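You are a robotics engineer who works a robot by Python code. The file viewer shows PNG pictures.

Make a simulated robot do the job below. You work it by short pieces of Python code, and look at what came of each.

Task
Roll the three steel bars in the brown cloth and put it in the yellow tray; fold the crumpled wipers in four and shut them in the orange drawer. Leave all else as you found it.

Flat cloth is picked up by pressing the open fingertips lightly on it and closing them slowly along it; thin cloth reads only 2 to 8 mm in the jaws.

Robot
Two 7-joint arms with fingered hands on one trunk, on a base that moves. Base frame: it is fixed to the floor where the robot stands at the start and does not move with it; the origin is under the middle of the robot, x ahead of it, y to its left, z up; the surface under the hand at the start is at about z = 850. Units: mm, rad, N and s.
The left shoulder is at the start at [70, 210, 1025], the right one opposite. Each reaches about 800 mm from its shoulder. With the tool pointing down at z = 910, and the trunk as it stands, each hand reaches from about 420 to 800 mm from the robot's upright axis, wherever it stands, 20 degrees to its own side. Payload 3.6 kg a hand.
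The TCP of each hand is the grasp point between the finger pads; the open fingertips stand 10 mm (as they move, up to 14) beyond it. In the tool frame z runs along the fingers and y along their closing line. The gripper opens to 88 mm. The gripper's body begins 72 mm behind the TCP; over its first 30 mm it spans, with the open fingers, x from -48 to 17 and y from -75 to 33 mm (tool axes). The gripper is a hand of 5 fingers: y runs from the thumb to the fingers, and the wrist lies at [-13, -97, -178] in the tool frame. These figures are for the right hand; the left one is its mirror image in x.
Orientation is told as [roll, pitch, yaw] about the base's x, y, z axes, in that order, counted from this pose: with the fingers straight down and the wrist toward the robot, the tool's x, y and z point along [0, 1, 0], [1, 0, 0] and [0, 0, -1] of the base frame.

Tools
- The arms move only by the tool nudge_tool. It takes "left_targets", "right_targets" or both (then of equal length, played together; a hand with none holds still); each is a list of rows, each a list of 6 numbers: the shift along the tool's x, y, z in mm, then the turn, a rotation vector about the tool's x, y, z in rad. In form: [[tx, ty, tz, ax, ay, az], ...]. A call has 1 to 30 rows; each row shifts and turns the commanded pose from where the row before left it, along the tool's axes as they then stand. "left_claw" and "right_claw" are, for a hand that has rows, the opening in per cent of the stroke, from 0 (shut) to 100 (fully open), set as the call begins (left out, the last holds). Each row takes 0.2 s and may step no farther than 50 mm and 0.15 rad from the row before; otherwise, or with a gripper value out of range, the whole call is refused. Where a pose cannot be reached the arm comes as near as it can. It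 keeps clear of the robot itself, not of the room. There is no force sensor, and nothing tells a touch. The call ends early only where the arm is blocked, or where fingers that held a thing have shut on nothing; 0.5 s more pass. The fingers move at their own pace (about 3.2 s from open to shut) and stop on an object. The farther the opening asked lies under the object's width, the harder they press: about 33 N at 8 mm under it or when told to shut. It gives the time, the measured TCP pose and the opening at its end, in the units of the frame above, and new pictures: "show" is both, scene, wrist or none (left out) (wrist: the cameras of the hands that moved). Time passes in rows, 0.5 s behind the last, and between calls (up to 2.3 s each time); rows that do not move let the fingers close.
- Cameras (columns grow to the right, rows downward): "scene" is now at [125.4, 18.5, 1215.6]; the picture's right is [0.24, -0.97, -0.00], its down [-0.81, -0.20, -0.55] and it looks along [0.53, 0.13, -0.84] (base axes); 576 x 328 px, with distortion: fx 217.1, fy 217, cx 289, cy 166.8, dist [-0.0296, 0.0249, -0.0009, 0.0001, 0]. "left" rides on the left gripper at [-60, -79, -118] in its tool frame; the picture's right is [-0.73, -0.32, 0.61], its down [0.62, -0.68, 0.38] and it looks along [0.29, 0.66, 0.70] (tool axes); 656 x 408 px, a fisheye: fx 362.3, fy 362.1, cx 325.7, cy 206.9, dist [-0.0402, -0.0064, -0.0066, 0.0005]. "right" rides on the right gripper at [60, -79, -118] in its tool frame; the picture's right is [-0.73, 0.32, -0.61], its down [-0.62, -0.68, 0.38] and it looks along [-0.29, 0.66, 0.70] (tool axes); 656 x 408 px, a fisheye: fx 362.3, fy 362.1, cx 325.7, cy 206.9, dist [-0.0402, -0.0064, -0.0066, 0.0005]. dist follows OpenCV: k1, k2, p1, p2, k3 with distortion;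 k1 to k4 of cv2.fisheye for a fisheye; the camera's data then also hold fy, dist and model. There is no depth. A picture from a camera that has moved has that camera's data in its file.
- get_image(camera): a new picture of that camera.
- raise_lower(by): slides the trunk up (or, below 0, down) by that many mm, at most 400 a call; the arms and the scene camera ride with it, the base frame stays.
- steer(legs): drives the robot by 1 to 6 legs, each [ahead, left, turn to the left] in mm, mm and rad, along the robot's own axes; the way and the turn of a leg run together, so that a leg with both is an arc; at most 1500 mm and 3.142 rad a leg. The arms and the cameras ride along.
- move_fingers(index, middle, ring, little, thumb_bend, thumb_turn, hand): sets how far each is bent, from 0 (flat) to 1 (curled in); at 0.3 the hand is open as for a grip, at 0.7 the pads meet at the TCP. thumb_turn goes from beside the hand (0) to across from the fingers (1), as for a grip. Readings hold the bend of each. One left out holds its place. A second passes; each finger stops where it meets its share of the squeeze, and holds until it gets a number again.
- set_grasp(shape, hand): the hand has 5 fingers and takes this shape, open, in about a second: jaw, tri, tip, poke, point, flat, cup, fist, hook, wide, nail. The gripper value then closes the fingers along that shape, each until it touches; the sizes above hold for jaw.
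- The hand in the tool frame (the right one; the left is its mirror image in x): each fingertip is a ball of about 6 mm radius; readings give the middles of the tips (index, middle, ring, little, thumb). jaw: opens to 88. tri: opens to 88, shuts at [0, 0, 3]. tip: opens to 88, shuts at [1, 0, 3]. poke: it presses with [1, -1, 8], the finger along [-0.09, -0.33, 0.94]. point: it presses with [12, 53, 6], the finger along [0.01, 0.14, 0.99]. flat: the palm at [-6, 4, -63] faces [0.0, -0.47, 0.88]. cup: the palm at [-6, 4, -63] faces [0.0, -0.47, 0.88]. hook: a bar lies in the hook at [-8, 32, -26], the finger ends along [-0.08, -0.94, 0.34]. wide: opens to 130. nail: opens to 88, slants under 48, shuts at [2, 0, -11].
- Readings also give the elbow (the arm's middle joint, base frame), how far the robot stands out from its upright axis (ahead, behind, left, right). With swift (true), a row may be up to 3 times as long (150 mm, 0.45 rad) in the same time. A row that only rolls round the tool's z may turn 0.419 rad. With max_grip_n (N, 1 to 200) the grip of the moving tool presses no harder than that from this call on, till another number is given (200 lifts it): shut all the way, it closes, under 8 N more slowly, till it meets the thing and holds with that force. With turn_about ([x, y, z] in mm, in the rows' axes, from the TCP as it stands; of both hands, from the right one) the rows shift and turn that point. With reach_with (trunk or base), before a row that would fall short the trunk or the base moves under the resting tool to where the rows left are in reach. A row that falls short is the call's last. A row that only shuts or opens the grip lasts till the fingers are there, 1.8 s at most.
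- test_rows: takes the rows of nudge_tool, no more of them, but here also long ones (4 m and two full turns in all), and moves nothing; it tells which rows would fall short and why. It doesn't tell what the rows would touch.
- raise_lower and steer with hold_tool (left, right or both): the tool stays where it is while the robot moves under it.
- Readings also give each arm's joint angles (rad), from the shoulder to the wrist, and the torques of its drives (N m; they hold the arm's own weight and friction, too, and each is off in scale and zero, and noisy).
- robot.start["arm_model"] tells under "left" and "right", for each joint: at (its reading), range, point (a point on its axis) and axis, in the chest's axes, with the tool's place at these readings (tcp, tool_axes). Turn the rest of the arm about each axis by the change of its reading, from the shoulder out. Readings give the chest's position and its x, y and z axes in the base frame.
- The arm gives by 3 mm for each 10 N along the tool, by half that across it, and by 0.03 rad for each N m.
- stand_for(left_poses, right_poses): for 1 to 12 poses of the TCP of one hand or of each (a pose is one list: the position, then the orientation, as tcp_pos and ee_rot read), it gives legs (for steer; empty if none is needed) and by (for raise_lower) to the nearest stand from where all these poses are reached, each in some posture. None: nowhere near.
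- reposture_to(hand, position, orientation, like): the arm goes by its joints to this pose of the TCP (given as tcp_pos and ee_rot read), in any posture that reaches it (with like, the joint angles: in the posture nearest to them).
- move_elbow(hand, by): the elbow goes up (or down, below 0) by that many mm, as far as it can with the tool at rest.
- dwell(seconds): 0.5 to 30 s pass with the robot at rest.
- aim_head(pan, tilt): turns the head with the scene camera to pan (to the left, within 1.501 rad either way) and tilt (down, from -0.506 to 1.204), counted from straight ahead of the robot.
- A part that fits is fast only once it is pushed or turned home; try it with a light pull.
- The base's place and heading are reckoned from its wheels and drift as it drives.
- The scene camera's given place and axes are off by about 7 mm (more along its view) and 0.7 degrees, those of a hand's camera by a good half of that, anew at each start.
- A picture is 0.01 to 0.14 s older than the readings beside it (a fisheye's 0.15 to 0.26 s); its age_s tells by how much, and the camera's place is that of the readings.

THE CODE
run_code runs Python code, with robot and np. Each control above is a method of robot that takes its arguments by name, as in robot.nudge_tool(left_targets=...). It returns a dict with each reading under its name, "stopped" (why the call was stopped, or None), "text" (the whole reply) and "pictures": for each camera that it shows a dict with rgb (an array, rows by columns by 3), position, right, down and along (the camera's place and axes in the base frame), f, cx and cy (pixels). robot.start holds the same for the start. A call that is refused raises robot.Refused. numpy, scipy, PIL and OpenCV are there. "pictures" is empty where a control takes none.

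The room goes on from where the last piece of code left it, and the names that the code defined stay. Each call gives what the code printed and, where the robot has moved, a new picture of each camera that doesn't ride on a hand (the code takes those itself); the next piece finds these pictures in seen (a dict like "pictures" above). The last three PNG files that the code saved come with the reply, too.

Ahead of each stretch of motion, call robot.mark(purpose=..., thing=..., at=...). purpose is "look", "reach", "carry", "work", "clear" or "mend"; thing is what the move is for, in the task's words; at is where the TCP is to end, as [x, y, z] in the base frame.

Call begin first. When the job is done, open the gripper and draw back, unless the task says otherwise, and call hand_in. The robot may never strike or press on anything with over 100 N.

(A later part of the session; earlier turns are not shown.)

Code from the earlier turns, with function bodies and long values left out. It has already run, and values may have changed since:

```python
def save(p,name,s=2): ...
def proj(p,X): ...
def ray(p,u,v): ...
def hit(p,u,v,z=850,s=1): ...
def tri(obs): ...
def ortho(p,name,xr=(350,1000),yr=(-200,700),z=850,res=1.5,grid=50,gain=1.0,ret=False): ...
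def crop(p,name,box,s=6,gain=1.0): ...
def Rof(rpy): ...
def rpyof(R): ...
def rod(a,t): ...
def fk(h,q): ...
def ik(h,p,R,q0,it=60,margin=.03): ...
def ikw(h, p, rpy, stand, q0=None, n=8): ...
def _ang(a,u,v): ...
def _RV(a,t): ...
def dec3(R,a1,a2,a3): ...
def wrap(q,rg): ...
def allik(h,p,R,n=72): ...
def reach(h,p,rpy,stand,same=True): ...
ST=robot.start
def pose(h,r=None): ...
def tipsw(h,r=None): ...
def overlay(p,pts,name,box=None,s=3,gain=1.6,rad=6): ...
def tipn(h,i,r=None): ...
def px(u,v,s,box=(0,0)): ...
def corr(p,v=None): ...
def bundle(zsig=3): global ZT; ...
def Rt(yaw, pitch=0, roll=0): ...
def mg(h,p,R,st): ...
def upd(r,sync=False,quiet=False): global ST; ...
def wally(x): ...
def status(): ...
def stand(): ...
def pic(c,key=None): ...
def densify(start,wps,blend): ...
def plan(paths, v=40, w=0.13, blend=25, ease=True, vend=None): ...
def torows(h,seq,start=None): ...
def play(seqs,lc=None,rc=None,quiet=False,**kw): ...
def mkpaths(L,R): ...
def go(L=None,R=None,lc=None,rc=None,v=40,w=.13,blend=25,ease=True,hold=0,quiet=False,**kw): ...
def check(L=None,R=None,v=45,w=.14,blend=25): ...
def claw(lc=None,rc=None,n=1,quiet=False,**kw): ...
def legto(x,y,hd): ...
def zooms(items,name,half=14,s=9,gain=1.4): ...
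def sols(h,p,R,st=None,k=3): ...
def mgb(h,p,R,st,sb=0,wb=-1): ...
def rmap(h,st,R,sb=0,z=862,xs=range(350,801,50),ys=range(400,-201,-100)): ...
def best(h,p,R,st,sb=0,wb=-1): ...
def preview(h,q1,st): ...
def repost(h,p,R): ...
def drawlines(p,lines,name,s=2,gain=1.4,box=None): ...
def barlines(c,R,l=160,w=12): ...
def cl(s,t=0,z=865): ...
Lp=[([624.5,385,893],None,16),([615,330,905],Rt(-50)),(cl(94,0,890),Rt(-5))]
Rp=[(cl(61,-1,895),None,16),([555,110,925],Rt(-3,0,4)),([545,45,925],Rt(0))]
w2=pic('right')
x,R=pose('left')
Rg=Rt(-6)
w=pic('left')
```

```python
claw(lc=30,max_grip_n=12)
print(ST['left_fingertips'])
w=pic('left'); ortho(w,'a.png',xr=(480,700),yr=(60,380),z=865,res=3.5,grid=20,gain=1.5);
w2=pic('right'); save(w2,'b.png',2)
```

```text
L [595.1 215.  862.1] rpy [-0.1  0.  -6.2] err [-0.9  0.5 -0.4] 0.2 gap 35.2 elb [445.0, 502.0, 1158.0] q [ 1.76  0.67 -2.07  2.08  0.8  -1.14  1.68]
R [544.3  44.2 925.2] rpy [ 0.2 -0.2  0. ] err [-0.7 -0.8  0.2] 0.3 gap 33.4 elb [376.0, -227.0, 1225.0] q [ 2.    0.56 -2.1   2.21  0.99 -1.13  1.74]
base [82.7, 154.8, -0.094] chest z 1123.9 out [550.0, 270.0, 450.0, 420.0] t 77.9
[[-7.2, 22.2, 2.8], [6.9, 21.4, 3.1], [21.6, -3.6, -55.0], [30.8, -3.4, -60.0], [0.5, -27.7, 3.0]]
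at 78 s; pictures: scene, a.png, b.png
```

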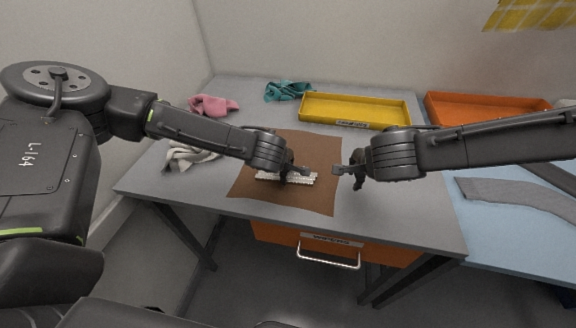

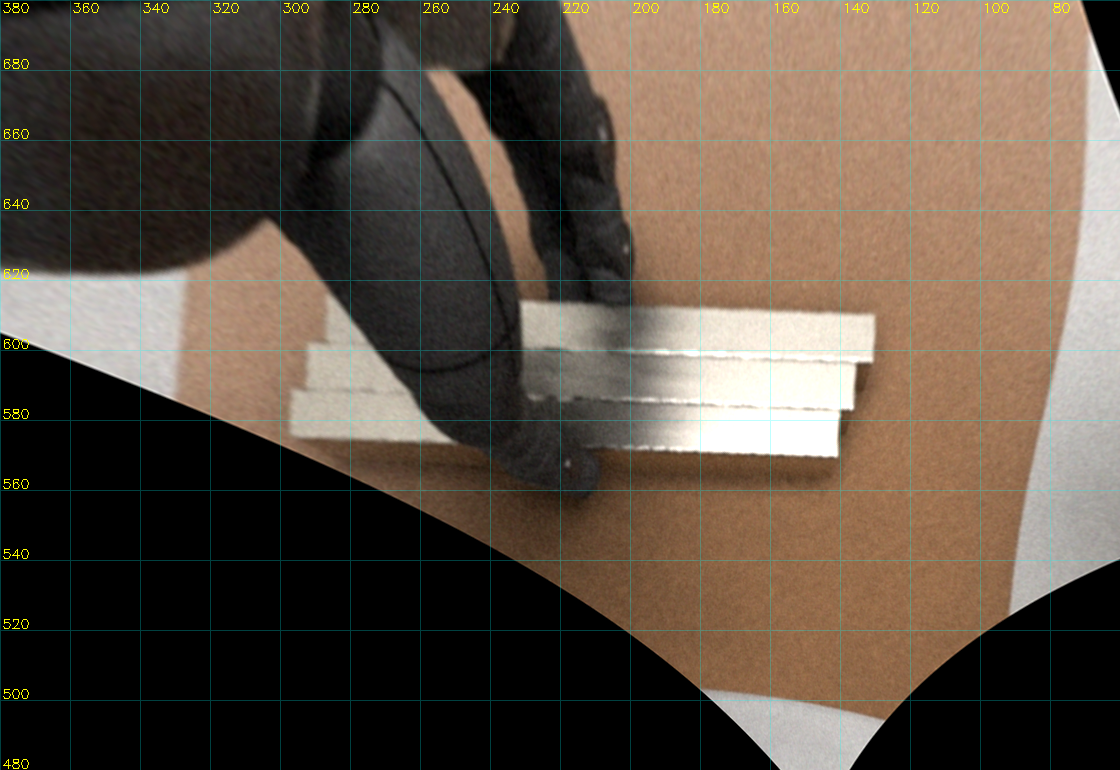

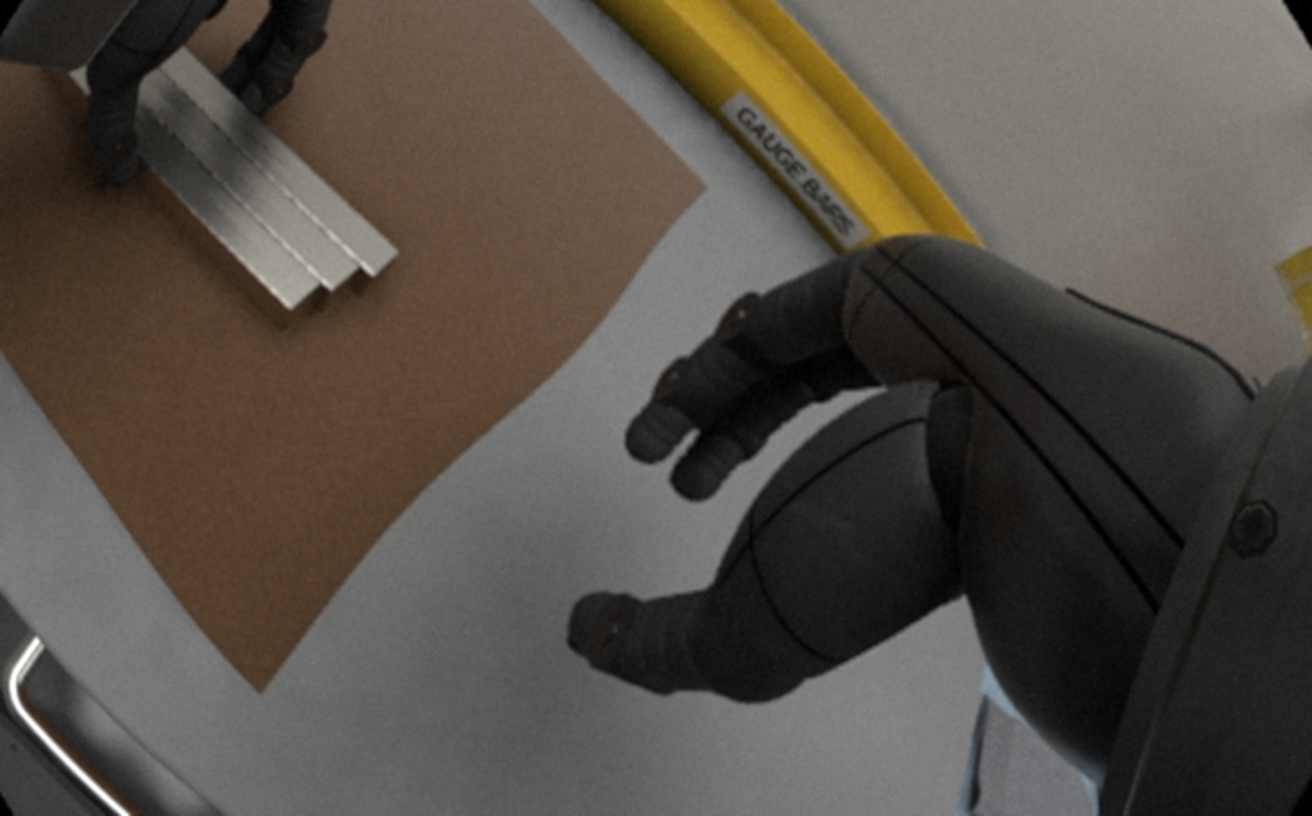

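```python
go(L=[([601,214,862.5],Rt(-10.5),4)],w=.04,quiet=True)
claw(lc=50,quiet=True)
R6=Rt(-6.5)
robot.mark(purpose="reach", thing="near edge of the brown cloth", at=[536,319,880])
Lp=[([601,214,890],None,16),([536,319,885],R6)]
Rp=[([530,85,905],None),([514,129,885],R6)]
check(L=Lp+[([536,319,860],R6)],R=Rp+[([514,129,860],R6)])
go(L=Lp[:1],R=Rp[:1],quiet=True)
go(L=Lp[1:],R=Rp[1:],lc=28,rc=28,v=30)
w=pic('left'); w2=pic('right')
ortho(w,'a.png',xr=(460,660),yr=(60,400),z=852,res=3.5,grid=20,gain=1.5);ortho(w2,'b.png',xr=(460,660),yr=(60,400),z=852,res=3.5,grid=20,gain=1.5);
```

```text
every row is in reach
left fingertips at the last pose, as now bent (base frame): [[565.0, 309.0, 856.0], [567.0, 323.0, 856.0], [532.0, 341.0, 907.0], [532.0, 351.0, 912.0], [503.0, 323.0, 857.0]]
right fingertips at the last pose, as now bent (base frame): [[536.0, 134.0, 857.0], [534.0, 120.0, 857.0], [504.0, 109.0, 907.0], [503.0, 100.0, 912.0], [490.0, 132.0, 858.0]]
L [535.2 320.  885.2] rpy [ 0.1 -0.2 -6.8] err [-0.8  1.   0.2] 0.4 gap 26.9 elb [353.0, 606.0, 1158.0] q [ 1.89  1.12 -2.18  2.41  0.74 -1.13  1.51]
R [513.1 129.3 885. ] rpy [ 0.   0.1 -6.3] err [-0.9  0.3  0. ] 0.2 gap 26.2 elb [424.0, -124.0, 1215.0] q [ 1.92  0.2  -2.09  2.13  0.99 -1.29  2.12]
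base [82.7, 154.8, -0.094] chest z 1124.9 out [480.0, 270.0, 550.0, 320.0] t 84.3
at 84 s; pictures: scene, a.png, b.png
```

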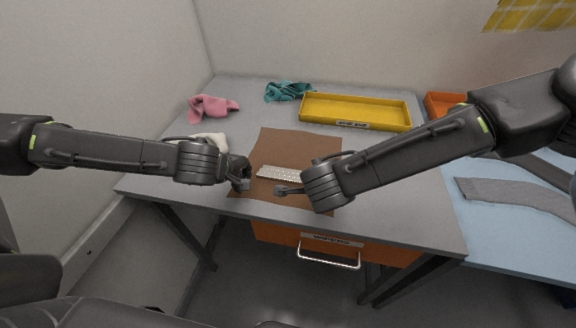

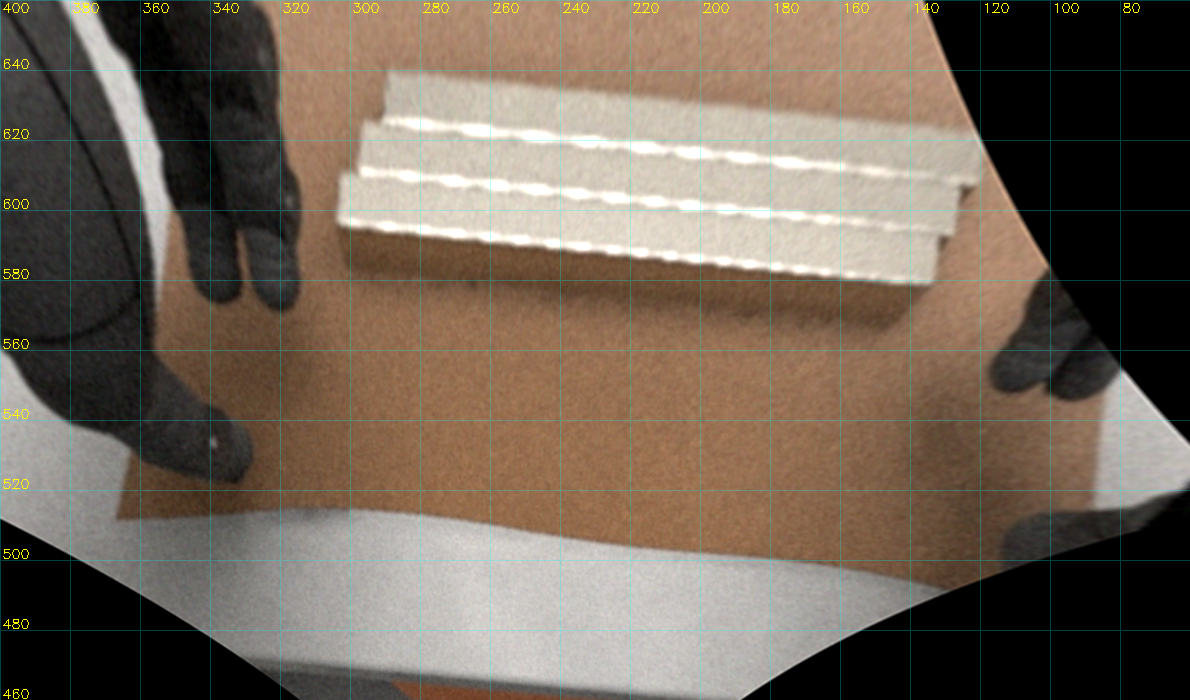

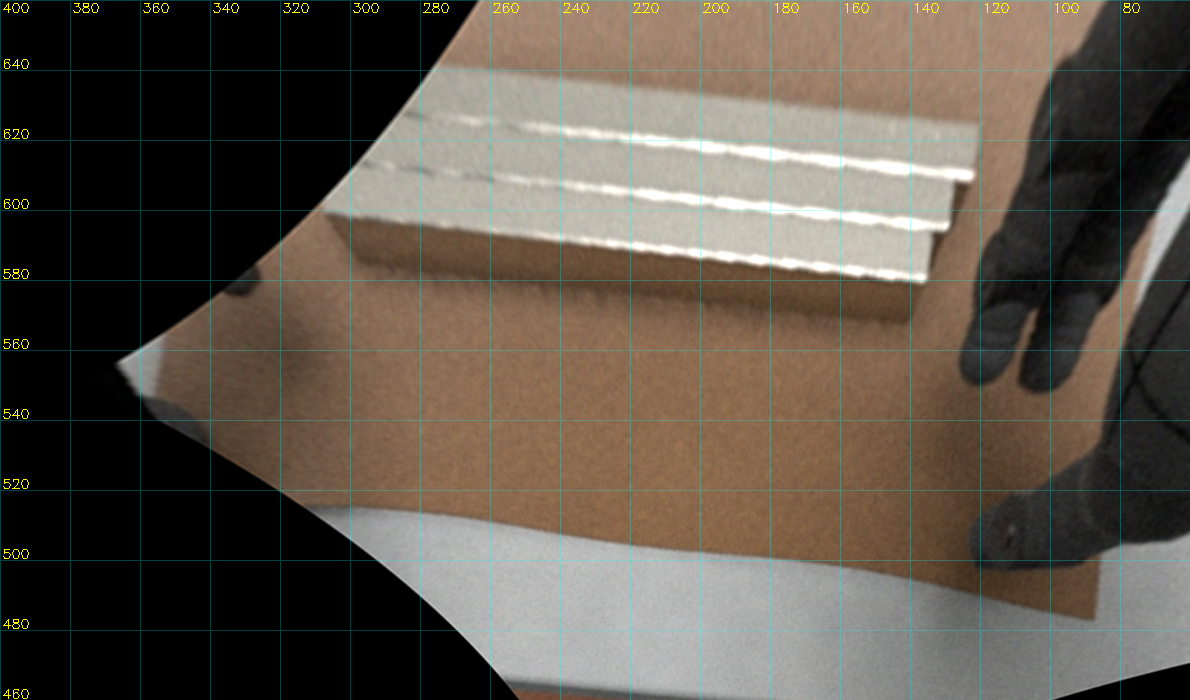

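```python
go(L=[([536.5,319,868],R6,14),([536.5,319,859],R6,5)],R=[([514.5,129,868],R6,14),([514.5,129,858.5],R6,5)],blend=0)
robot.mark(purpose="work", thing="near edge of the brown cloth", at=[548,318,859])
go(L=[([548,317.7,859],R6)],R=[([526,127.7,858.5],R6)],v=2.4,ease=False,lc=0,rc=0,max_grip_n=20,hold=3)
print(ST['left_fingertips'],ST['right_fingertips'])
w=pic('left'); w2=pic('right'); save(w,'a.png',2); save(w2,'b.png',2)
```

```text
L [535.5 320.  861.2] rpy [ 0.2 -0.2 -6.8] err [-1.   1.   2.2] 0.4 gap 26.9 elb [357.0, 605.0, 1140.0] q [ 1.77  1.12 -2.14  2.38  0.65 -1.12  1.53]
R [513.7 129.4 860.7] rpy [ 0.   0.  -6.3] err [-0.8  0.4  2.2] 0.2 gap 26.5 elb [430.0, -120.0, 1196.0] q [ 1.86  0.18 -2.13  2.11  0.92 -1.28  2.14]
base [82.7, 154.8, -0.094] chest z 1124.5 out [480.0, 270.0, 540.0, 310.0] t 85.6
L [547.1 318.1 862.3] rpy [-0.1  0.1 -6.6] err [-0.9  0.4  3.3] 0.2 gap 0.0 elb [362.0, 602.0, 1141.0] q [ 1.77  1.09 -2.12  2.34  0.68 -1.1   1.51]
R [524.5 128.8 860.9] rpy [ 0.1 -0.1 -6.3] err [-1.5  1.1  2.4] 0.3 gap 0.0 elb [430.0, -122.0, 1195.0] q [ 1.85  0.18 -2.12  2.07  0.93 -1.26  2.11]
base [82.6, 154.8, -0.094] chest z 1124.4 out [480.0, 270.0, 540.0, 310.0] t 87.8
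[[-6.8, 1.9, 2.6], [6.3, 3.3, 3.9], [21.3, -5.6, -51.2], [30.6, -6.6, -55.3], [0.1, -8.5, 2.6]] [[5.9, 2.4, 3.5], [-7.6, 6.1, 2.5], [-21.0, -5.9, -50.7], [-29.7, -5.3, -56.1], [-2.2, -5.8, 3.0]]
at 88 s; pictures: scene, a.png, b.png
```

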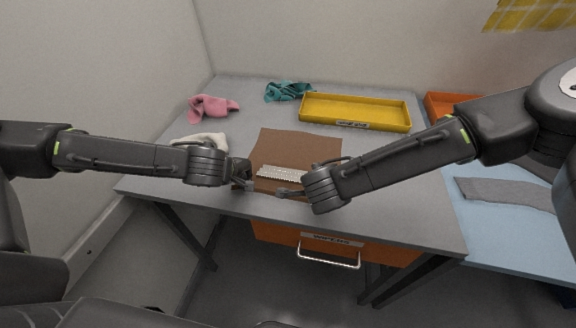

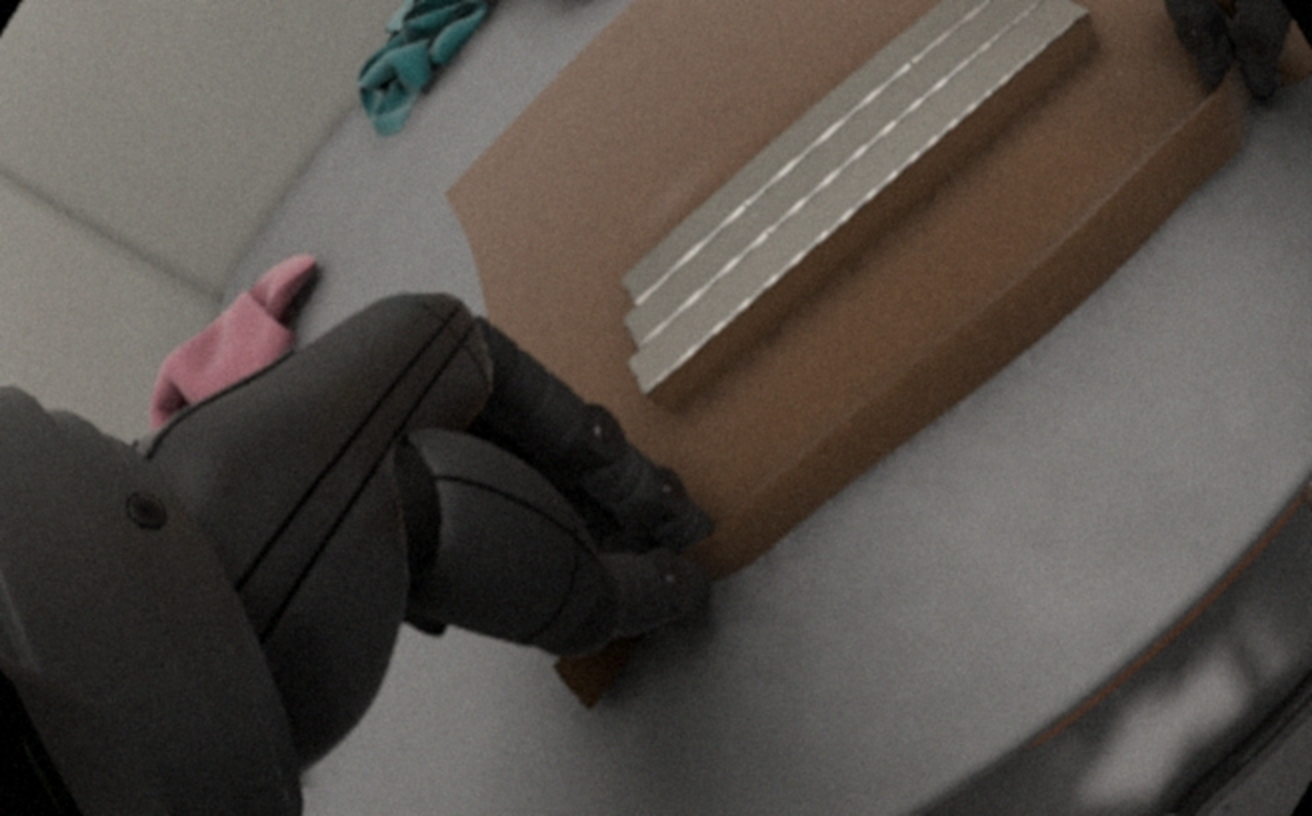

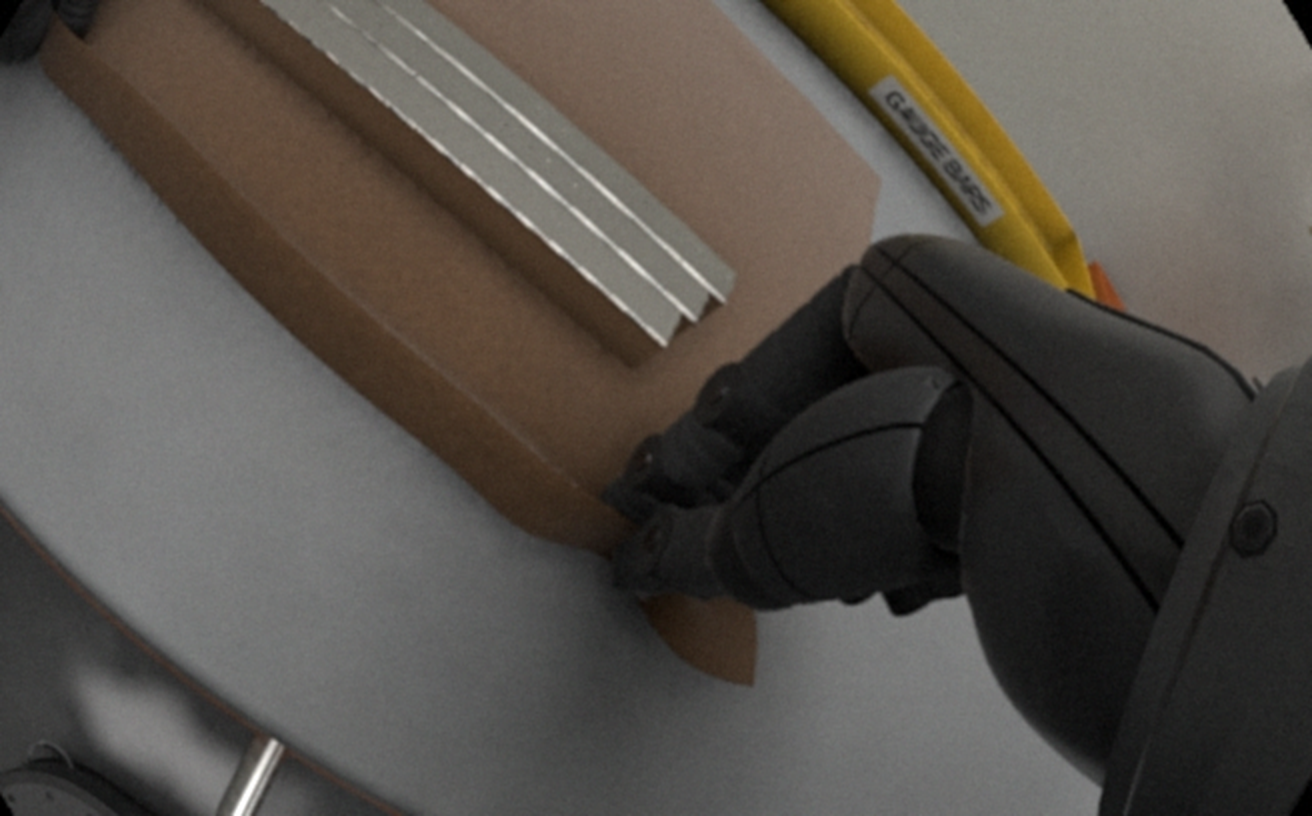

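```python
robot.mark(purpose="work", thing="fold the brown cloth's near edge over the bars", at=[562,316,882])
go(L=[([552,317.3,874],R6),([562,316,884],R6)],R=[([531,127.3,874],R6),([542,126,884],R6)],v=7)
w=pic('left'); w2=pic('right'); s=pic('scene')
crop(w,'a.png',(200,0,656,408),3,1.6); crop(w2,'b.png',(0,0,456,408),3,1.6)
```

```text
L [560.8 316.9 883.9] rpy [-0.1  0.2 -6.7] err [-1.2  0.9 -0.1] 0.3 gap 0.0 elb [362.0, 600.0, 1150.0] q [ 1.82  1.09 -2.08  2.31  0.78 -1.11  1.44]
R [540.9 126.5 884. ] rpy [ 0.   0.1 -6.3] err [-1.1  0.5  0. ] 0.2 gap 0.0 elb [424.0, -128.0, 1212.0] q [ 1.91  0.21 -2.1   2.04  1.   -1.23  2.03]
base [82.7, 154.8, -0.094] chest z 1123.5 out [500.0, 270.0, 540.0, 320.0] t 89.5
at 90 s; pictures: scene, a.png, b.png
```

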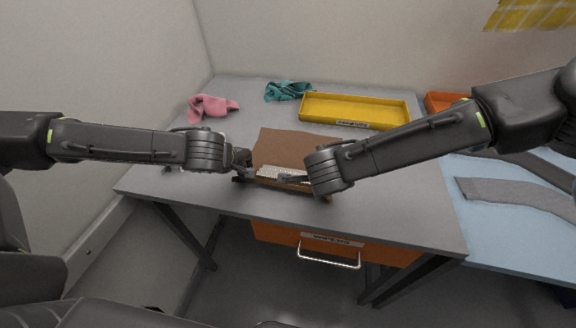

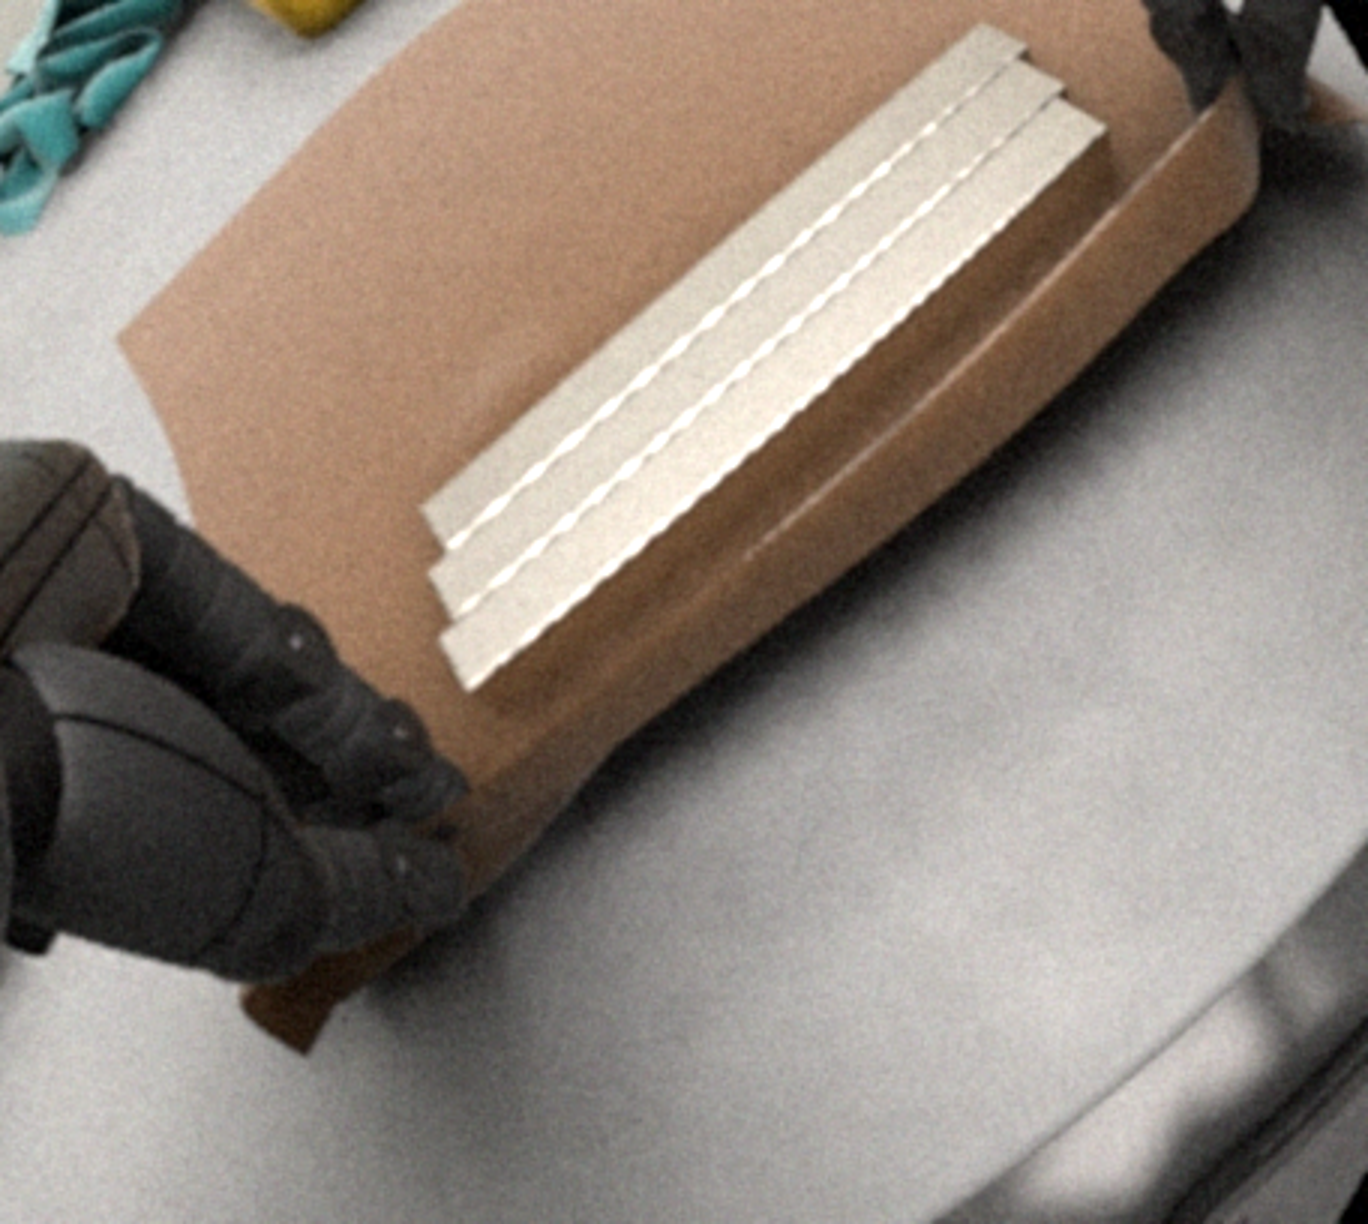

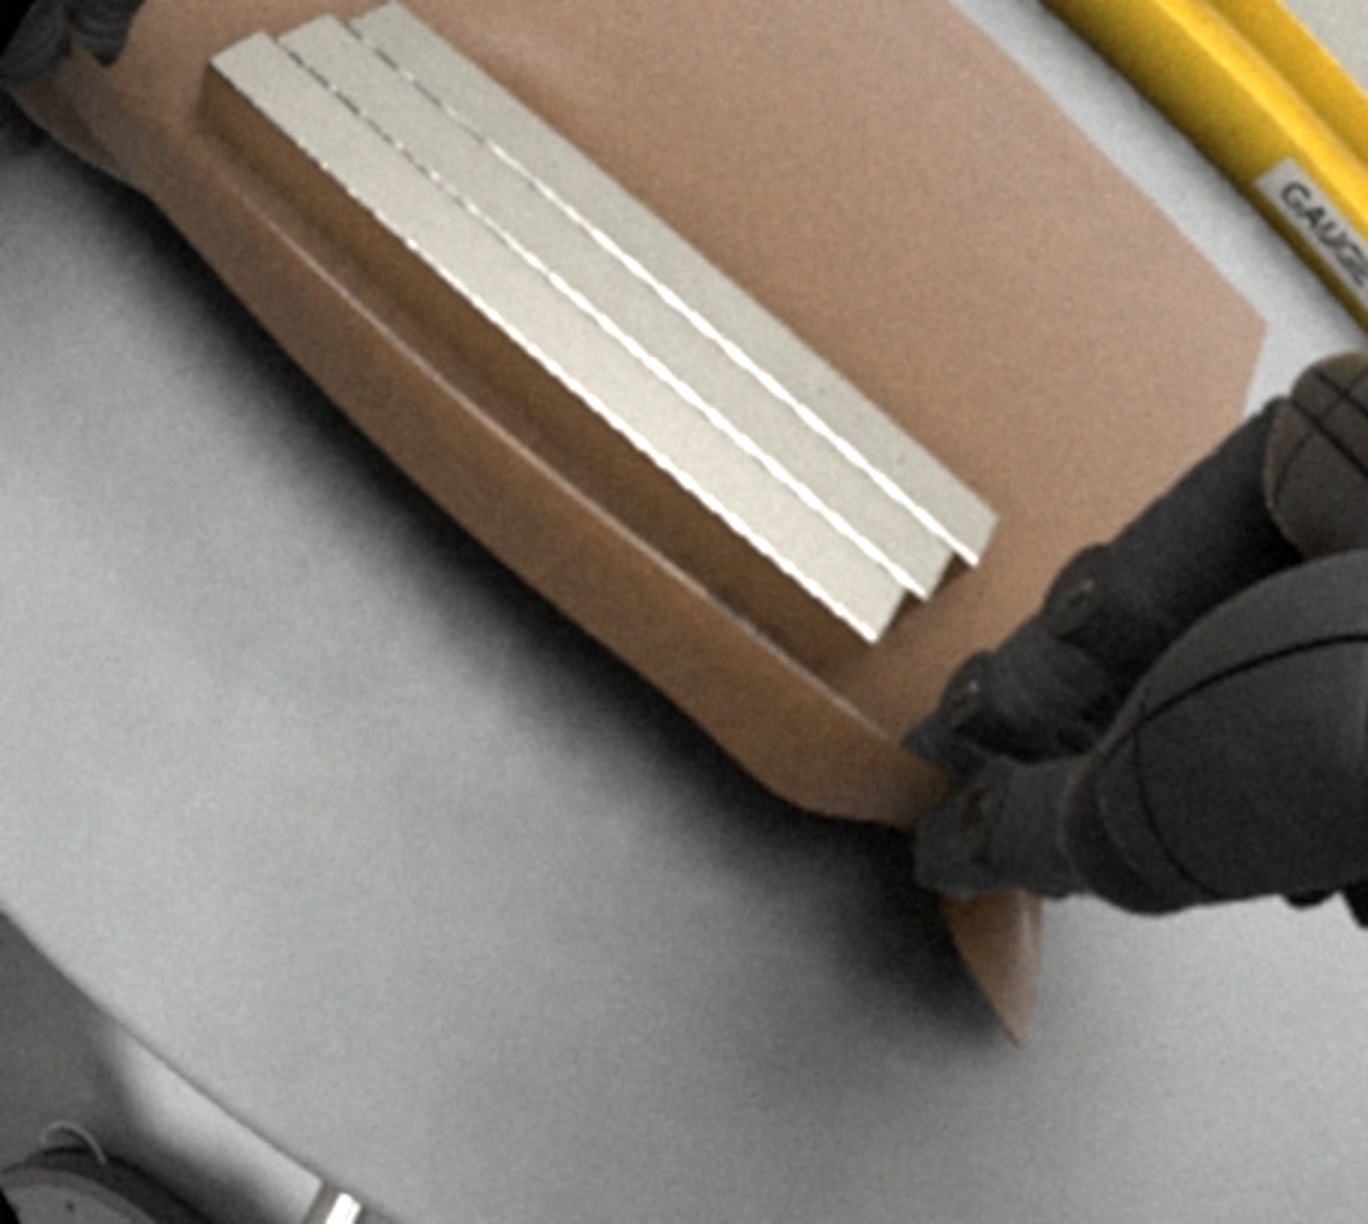

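```python
def nf(d,t,z): # d from the near face of the bars, t along them
    return np.array([576.5+.9936*d+.113*t,222.5-.113*d+.9936*t,z])
Lp=[(nf(-10,95,890),Rt(-6.5,-4)),(nf(12,95,890),Rt(-6.5,-12)),(nf(33,95,877),Rt(-6.5,-22))]
Rp=[(nf(-10,-95,890),Rt(-6.5,-4)),(nf(12,-95,890),Rt(-6.5,-12)),(nf(33,-95,877),Rt(-6.5,-22))]
check(L=Lp,R=Rp,v=10,w=.06)
```

```text
every row is in reach
left fingertips at the last pose, as now bent (base frame): [[619.0, 306.0, 874.0], [621.0, 319.0, 873.0], [638.0, 332.0, 930.0], [640.0, 342.0, 934.0], [611.0, 315.0, 878.0]]
right fingertips at the last pose, as now bent (base frame): [[599.0, 130.0, 874.0], [600.0, 117.0, 873.0], [612.0, 102.0, 930.0], [611.0, 92.0, 934.0], [591.0, 122.0, 876.0]]
at 90 s; pictures: scene
```

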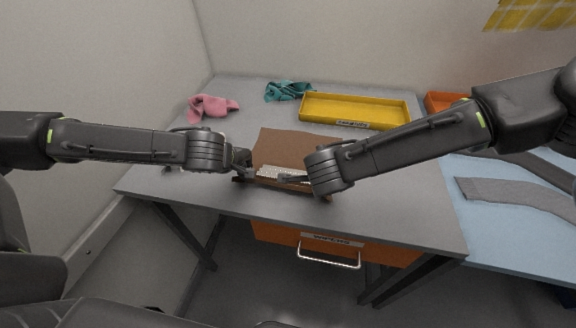

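```python
robot.mark(purpose="work", thing="fold the brown cloth's near edge over the bars", at=list(nf(33,95,877)))
go(L=Lp,R=Rp,v=9,w=.06)
w=pic('left'); w2=pic('right'); s=pic('scene')
crop(w,'a.png',(200,0,656,408),3,1.6); crop(w2,'b.png',(0,0,456,408),3,1.6)
```

```text
L [619.4 313.3 877.5] rpy [-0.2 21.9 -6.7] err [-0.6  0.1  0.5] 0.2 gap 0.0 elb [416.0, 544.0, 1167.0] q [ 1.82  0.83 -2.04  1.78  1.45 -1.09  0.96]
R [597.3 124.8 877.2] rpy [ 0.  21.8 -6.5] err [-1.3  0.4  0.2] 0.2 gap 0.0 elb [432.0, -125.0, 1180.0] q [ 1.79  0.2  -2.    1.54  1.53 -1.13  1.38]
base [82.6, 154.8, -0.094] chest z 1123.9 out [580.0, 270.0, 500.0, 310.0] t 92.0
at 92 s; pictures: scene, a.png, b.png
```

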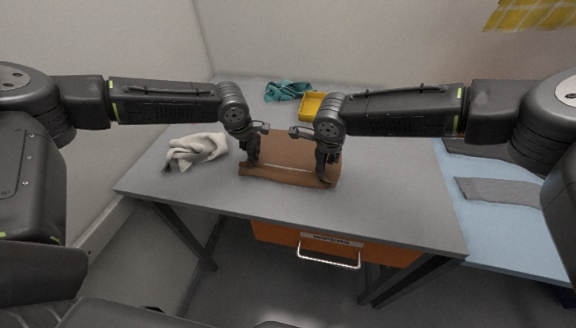

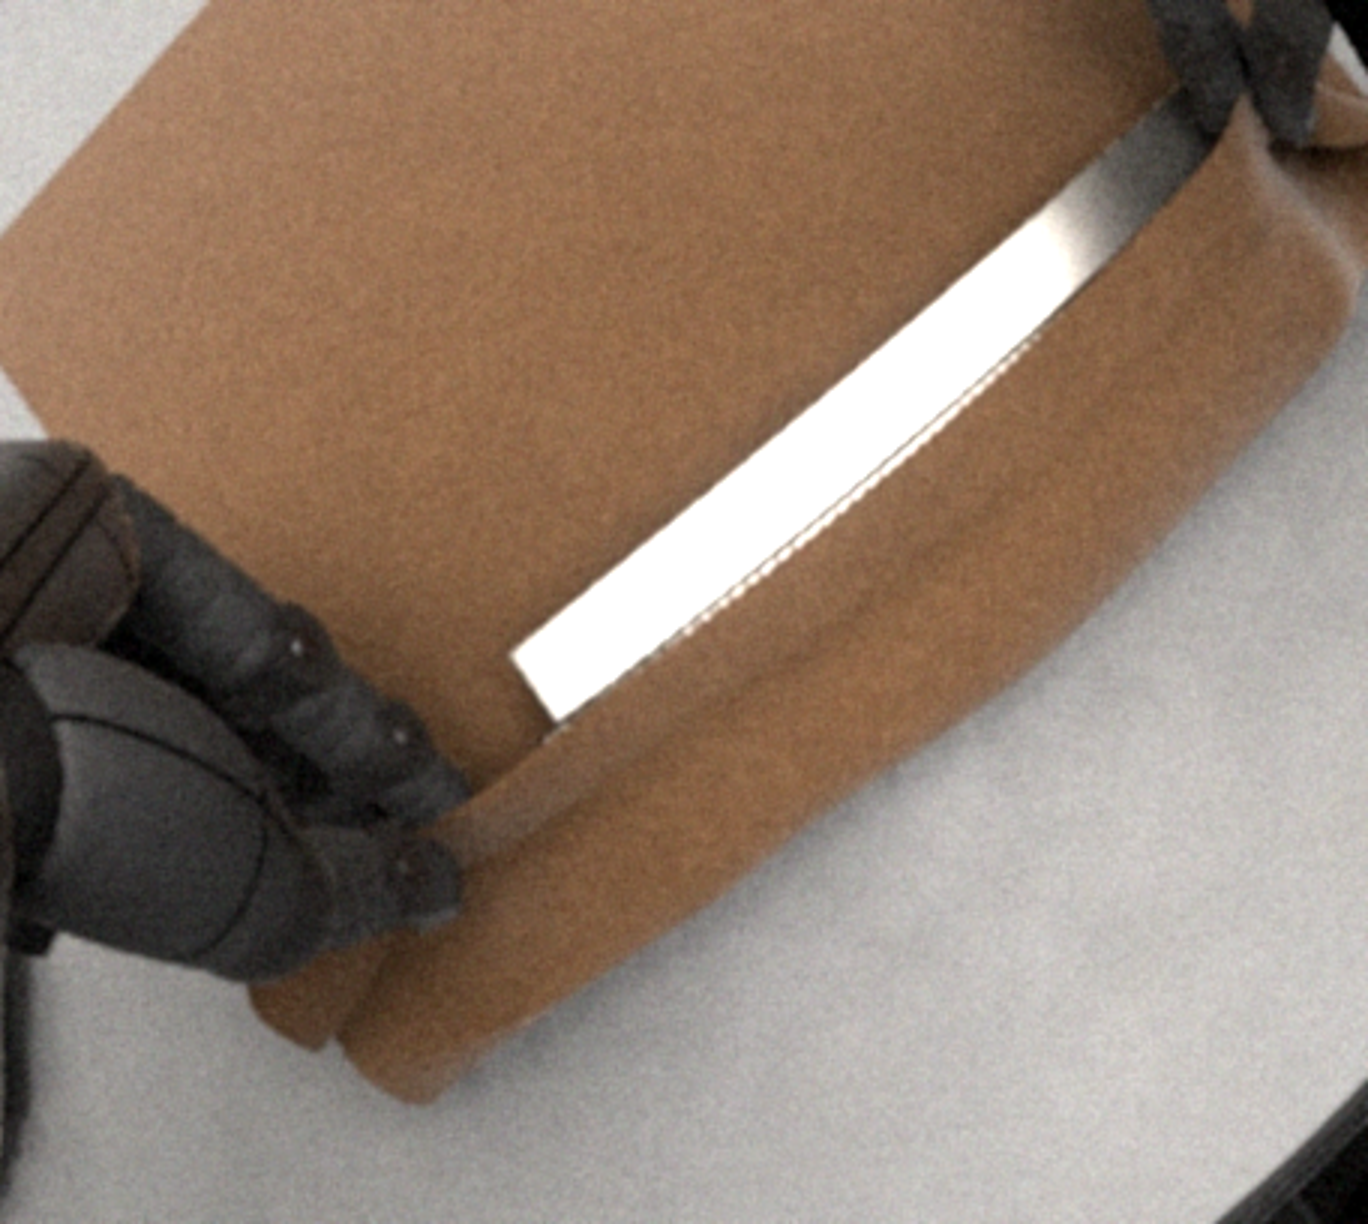

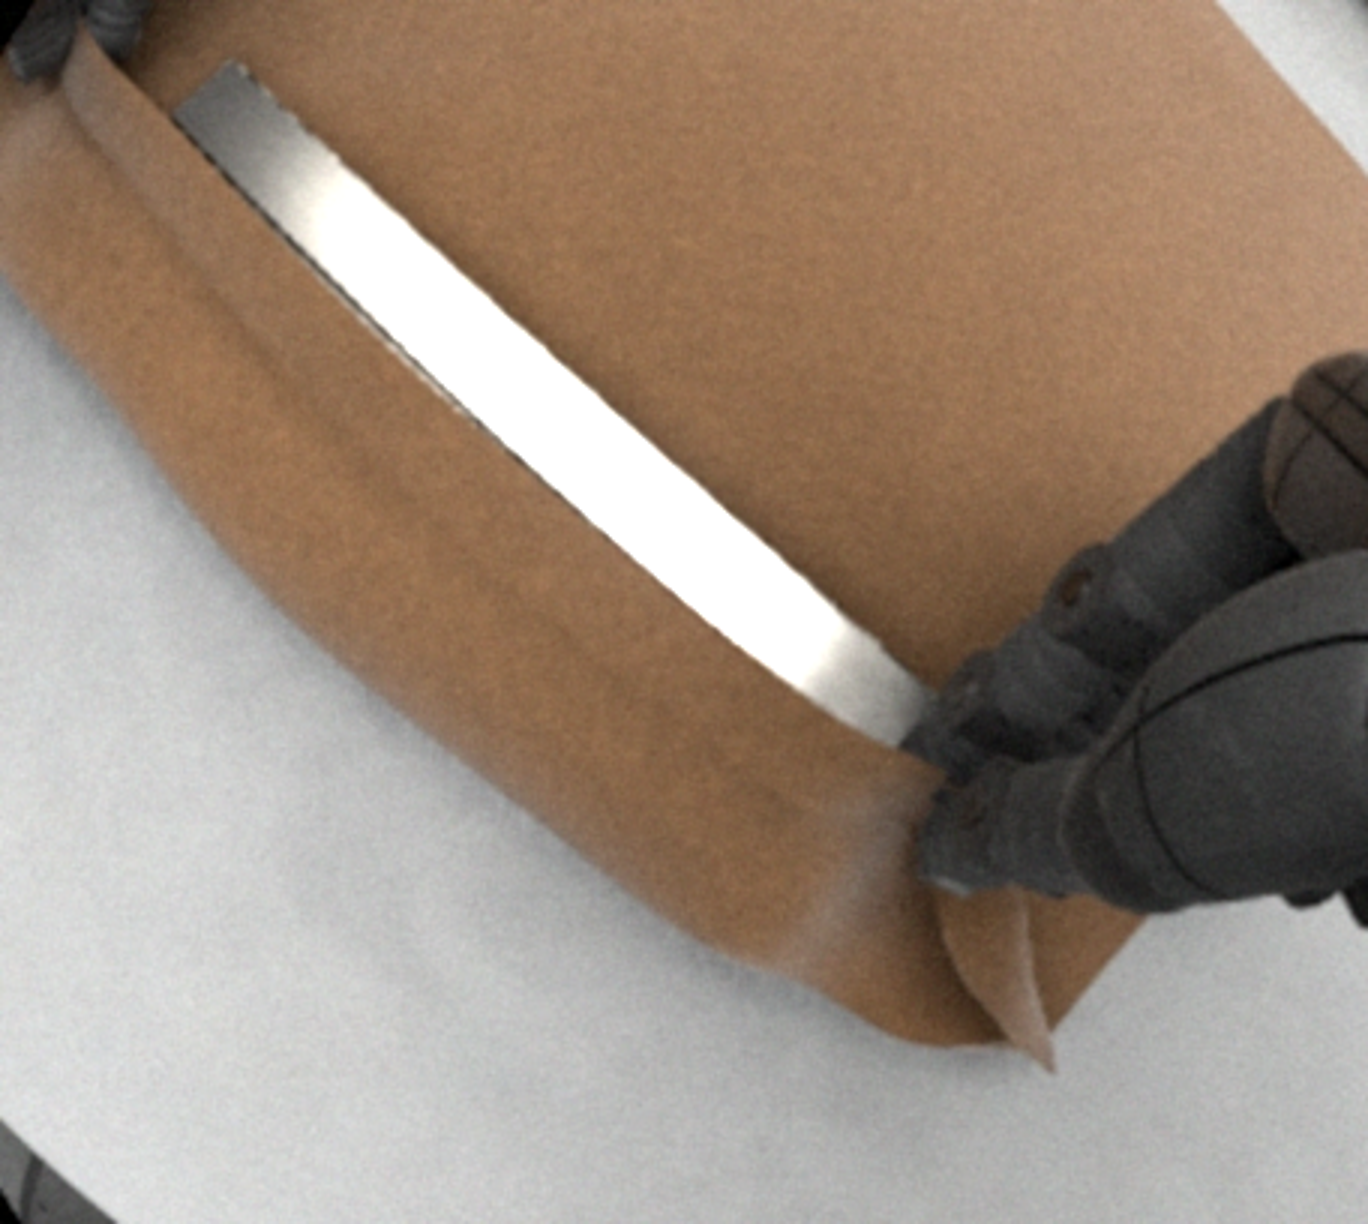

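```python
ortho(w,'a.png',xr=(540,680),yr=(60,400),z=866,res=4,grid=20,gain=1.7);ortho(w2,'b.png',xr=(540,680),yr=(60,400),z=866,res=4,grid=20,gain=1.7);
crop(s,'c.png',(220,120,360,200),9,1.5)
```

```text
at 92 s; pictures: a.png, b.png, c.png
```

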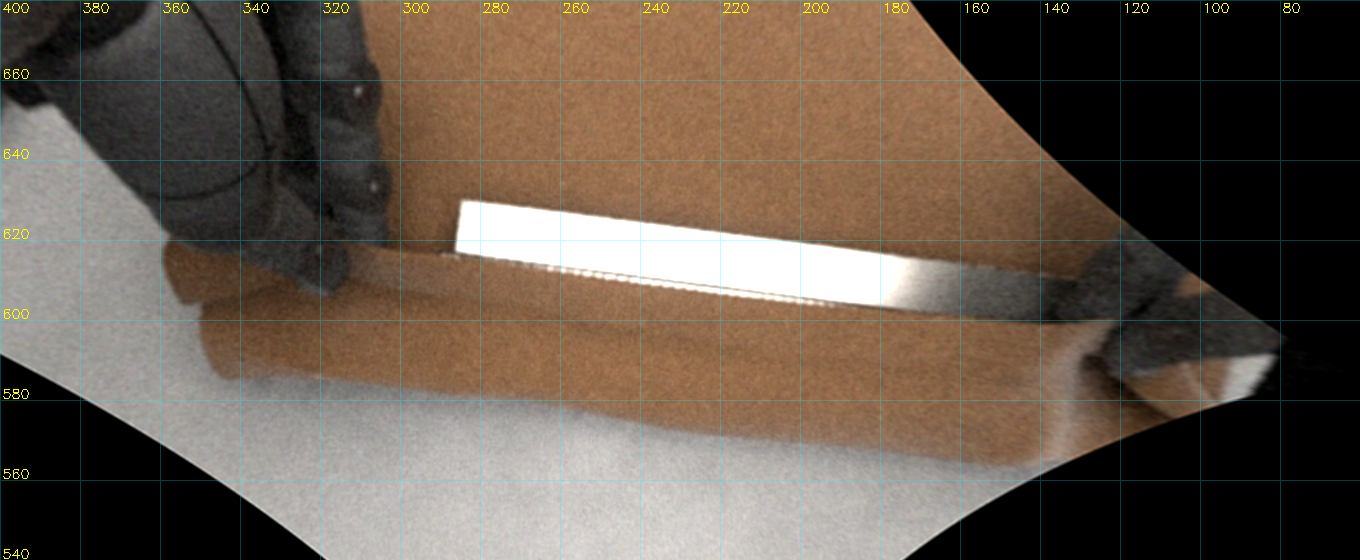

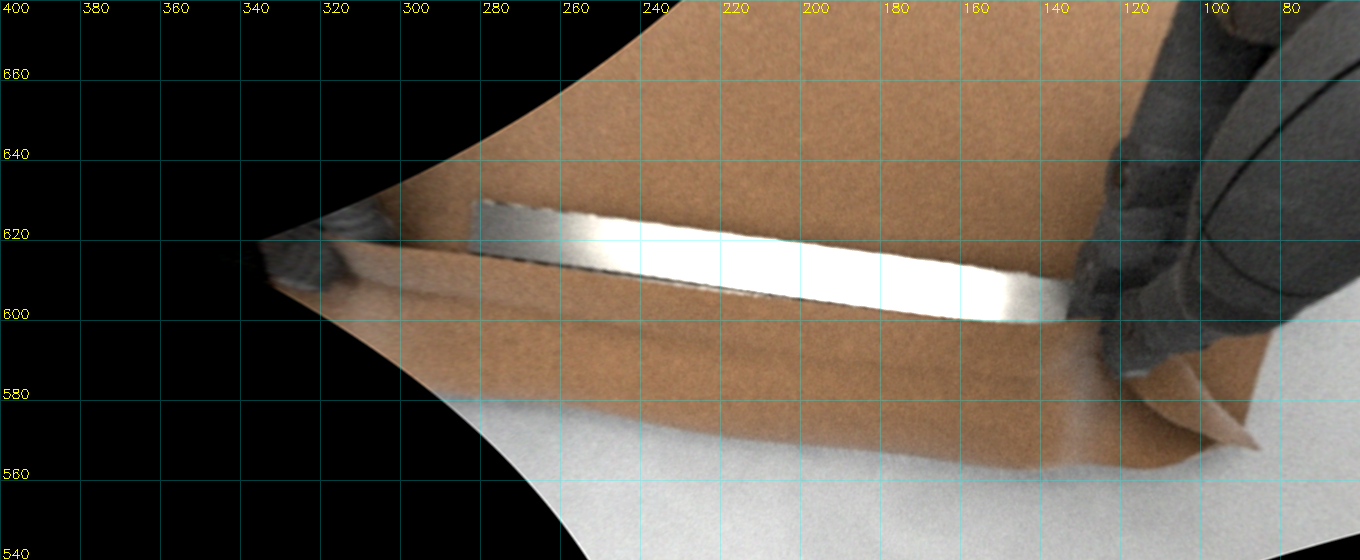

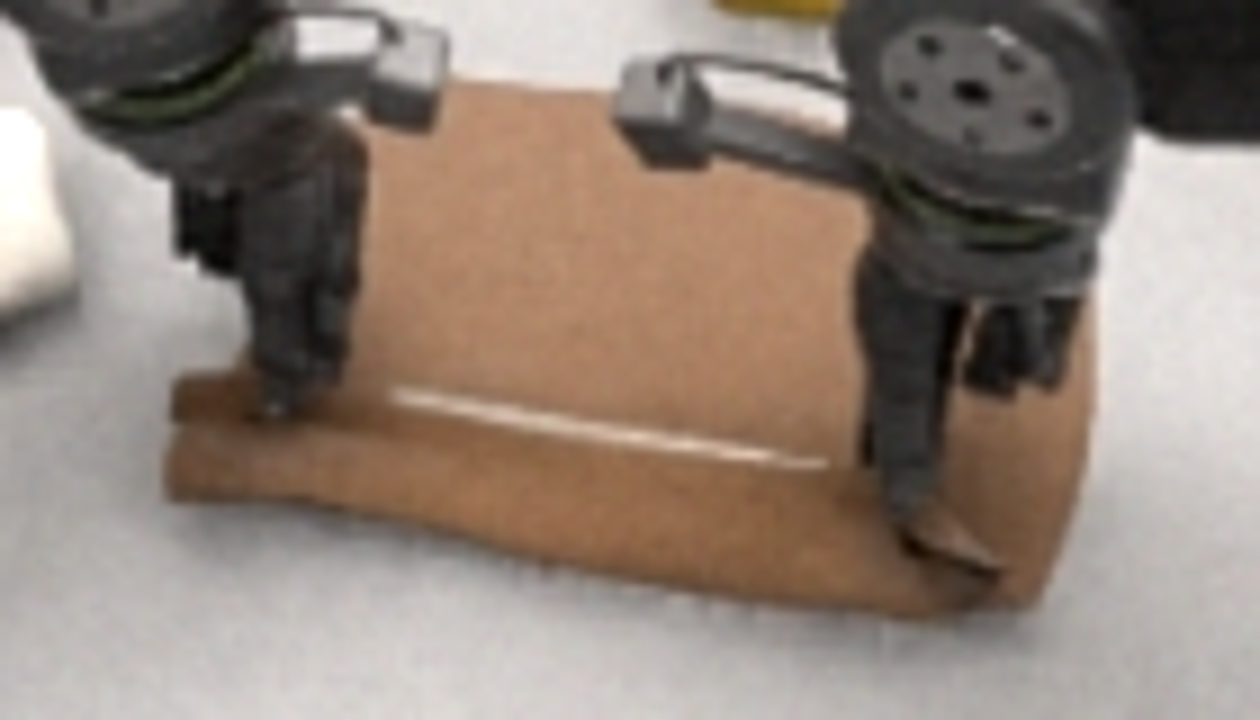

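```python
Rq=Rt(-6.5,-25)
go(L=[(nf(48,95,876),Rq)],R=[(nf(48,-95,877),Rq)],v=5,w=.06,quiet=True)
w=pic('left'); ortho(w,'a.png',xr=(540,700),yr=(60,400),z=866,res=3.5,grid=20,gain=1.7)
robot.mark(purpose="clear", thing="near edge of the brown cloth", at=list(nf(75,95,915)))
go(L=[(nf(58,95,880),Rq,3),(nf(75,95,915),Rt(-6.5,-12),12)],R=[(nf(58,-95,881),Rq,3),(nf(75,-95,915),Rt(-6.5,-12),12)],lc=28,rc=28,blend=5)
w=pic('left'); w2=pic('right'); s=pic('scene')
ortho(w,'b.png',xr=(540,700),yr=(60,400),z=866,res=3.5,grid=20,gain=1.7);crop(s,'c.png',(220,120,360,200),9,1.5)
```

```text
L [661.2 308.5 915.1] rpy [ 0.  12.1 -6.6] err [-0.6  0.1  0.1] 0.1 gap 29.2 elb [415.0, 541.0, 1181.0] q [ 1.88  0.82 -2.03  1.75  1.37 -1.04  0.99]
R [639.1 120.1 915. ] rpy [-0.2 11.9 -6.5] err [-1.2  0.5  0. ] 0.2 gap 29.9 elb [428.0, -121.0, 1202.0] q [ 1.87  0.19 -2.01  1.52  1.44 -1.11  1.41]
base [82.6, 154.8, -0.094] chest z 1123.7 out [620.0, 270.0, 490.0, 310.0] t 96.5
at 97 s; pictures: scene, a.png, b.png, c.png
```

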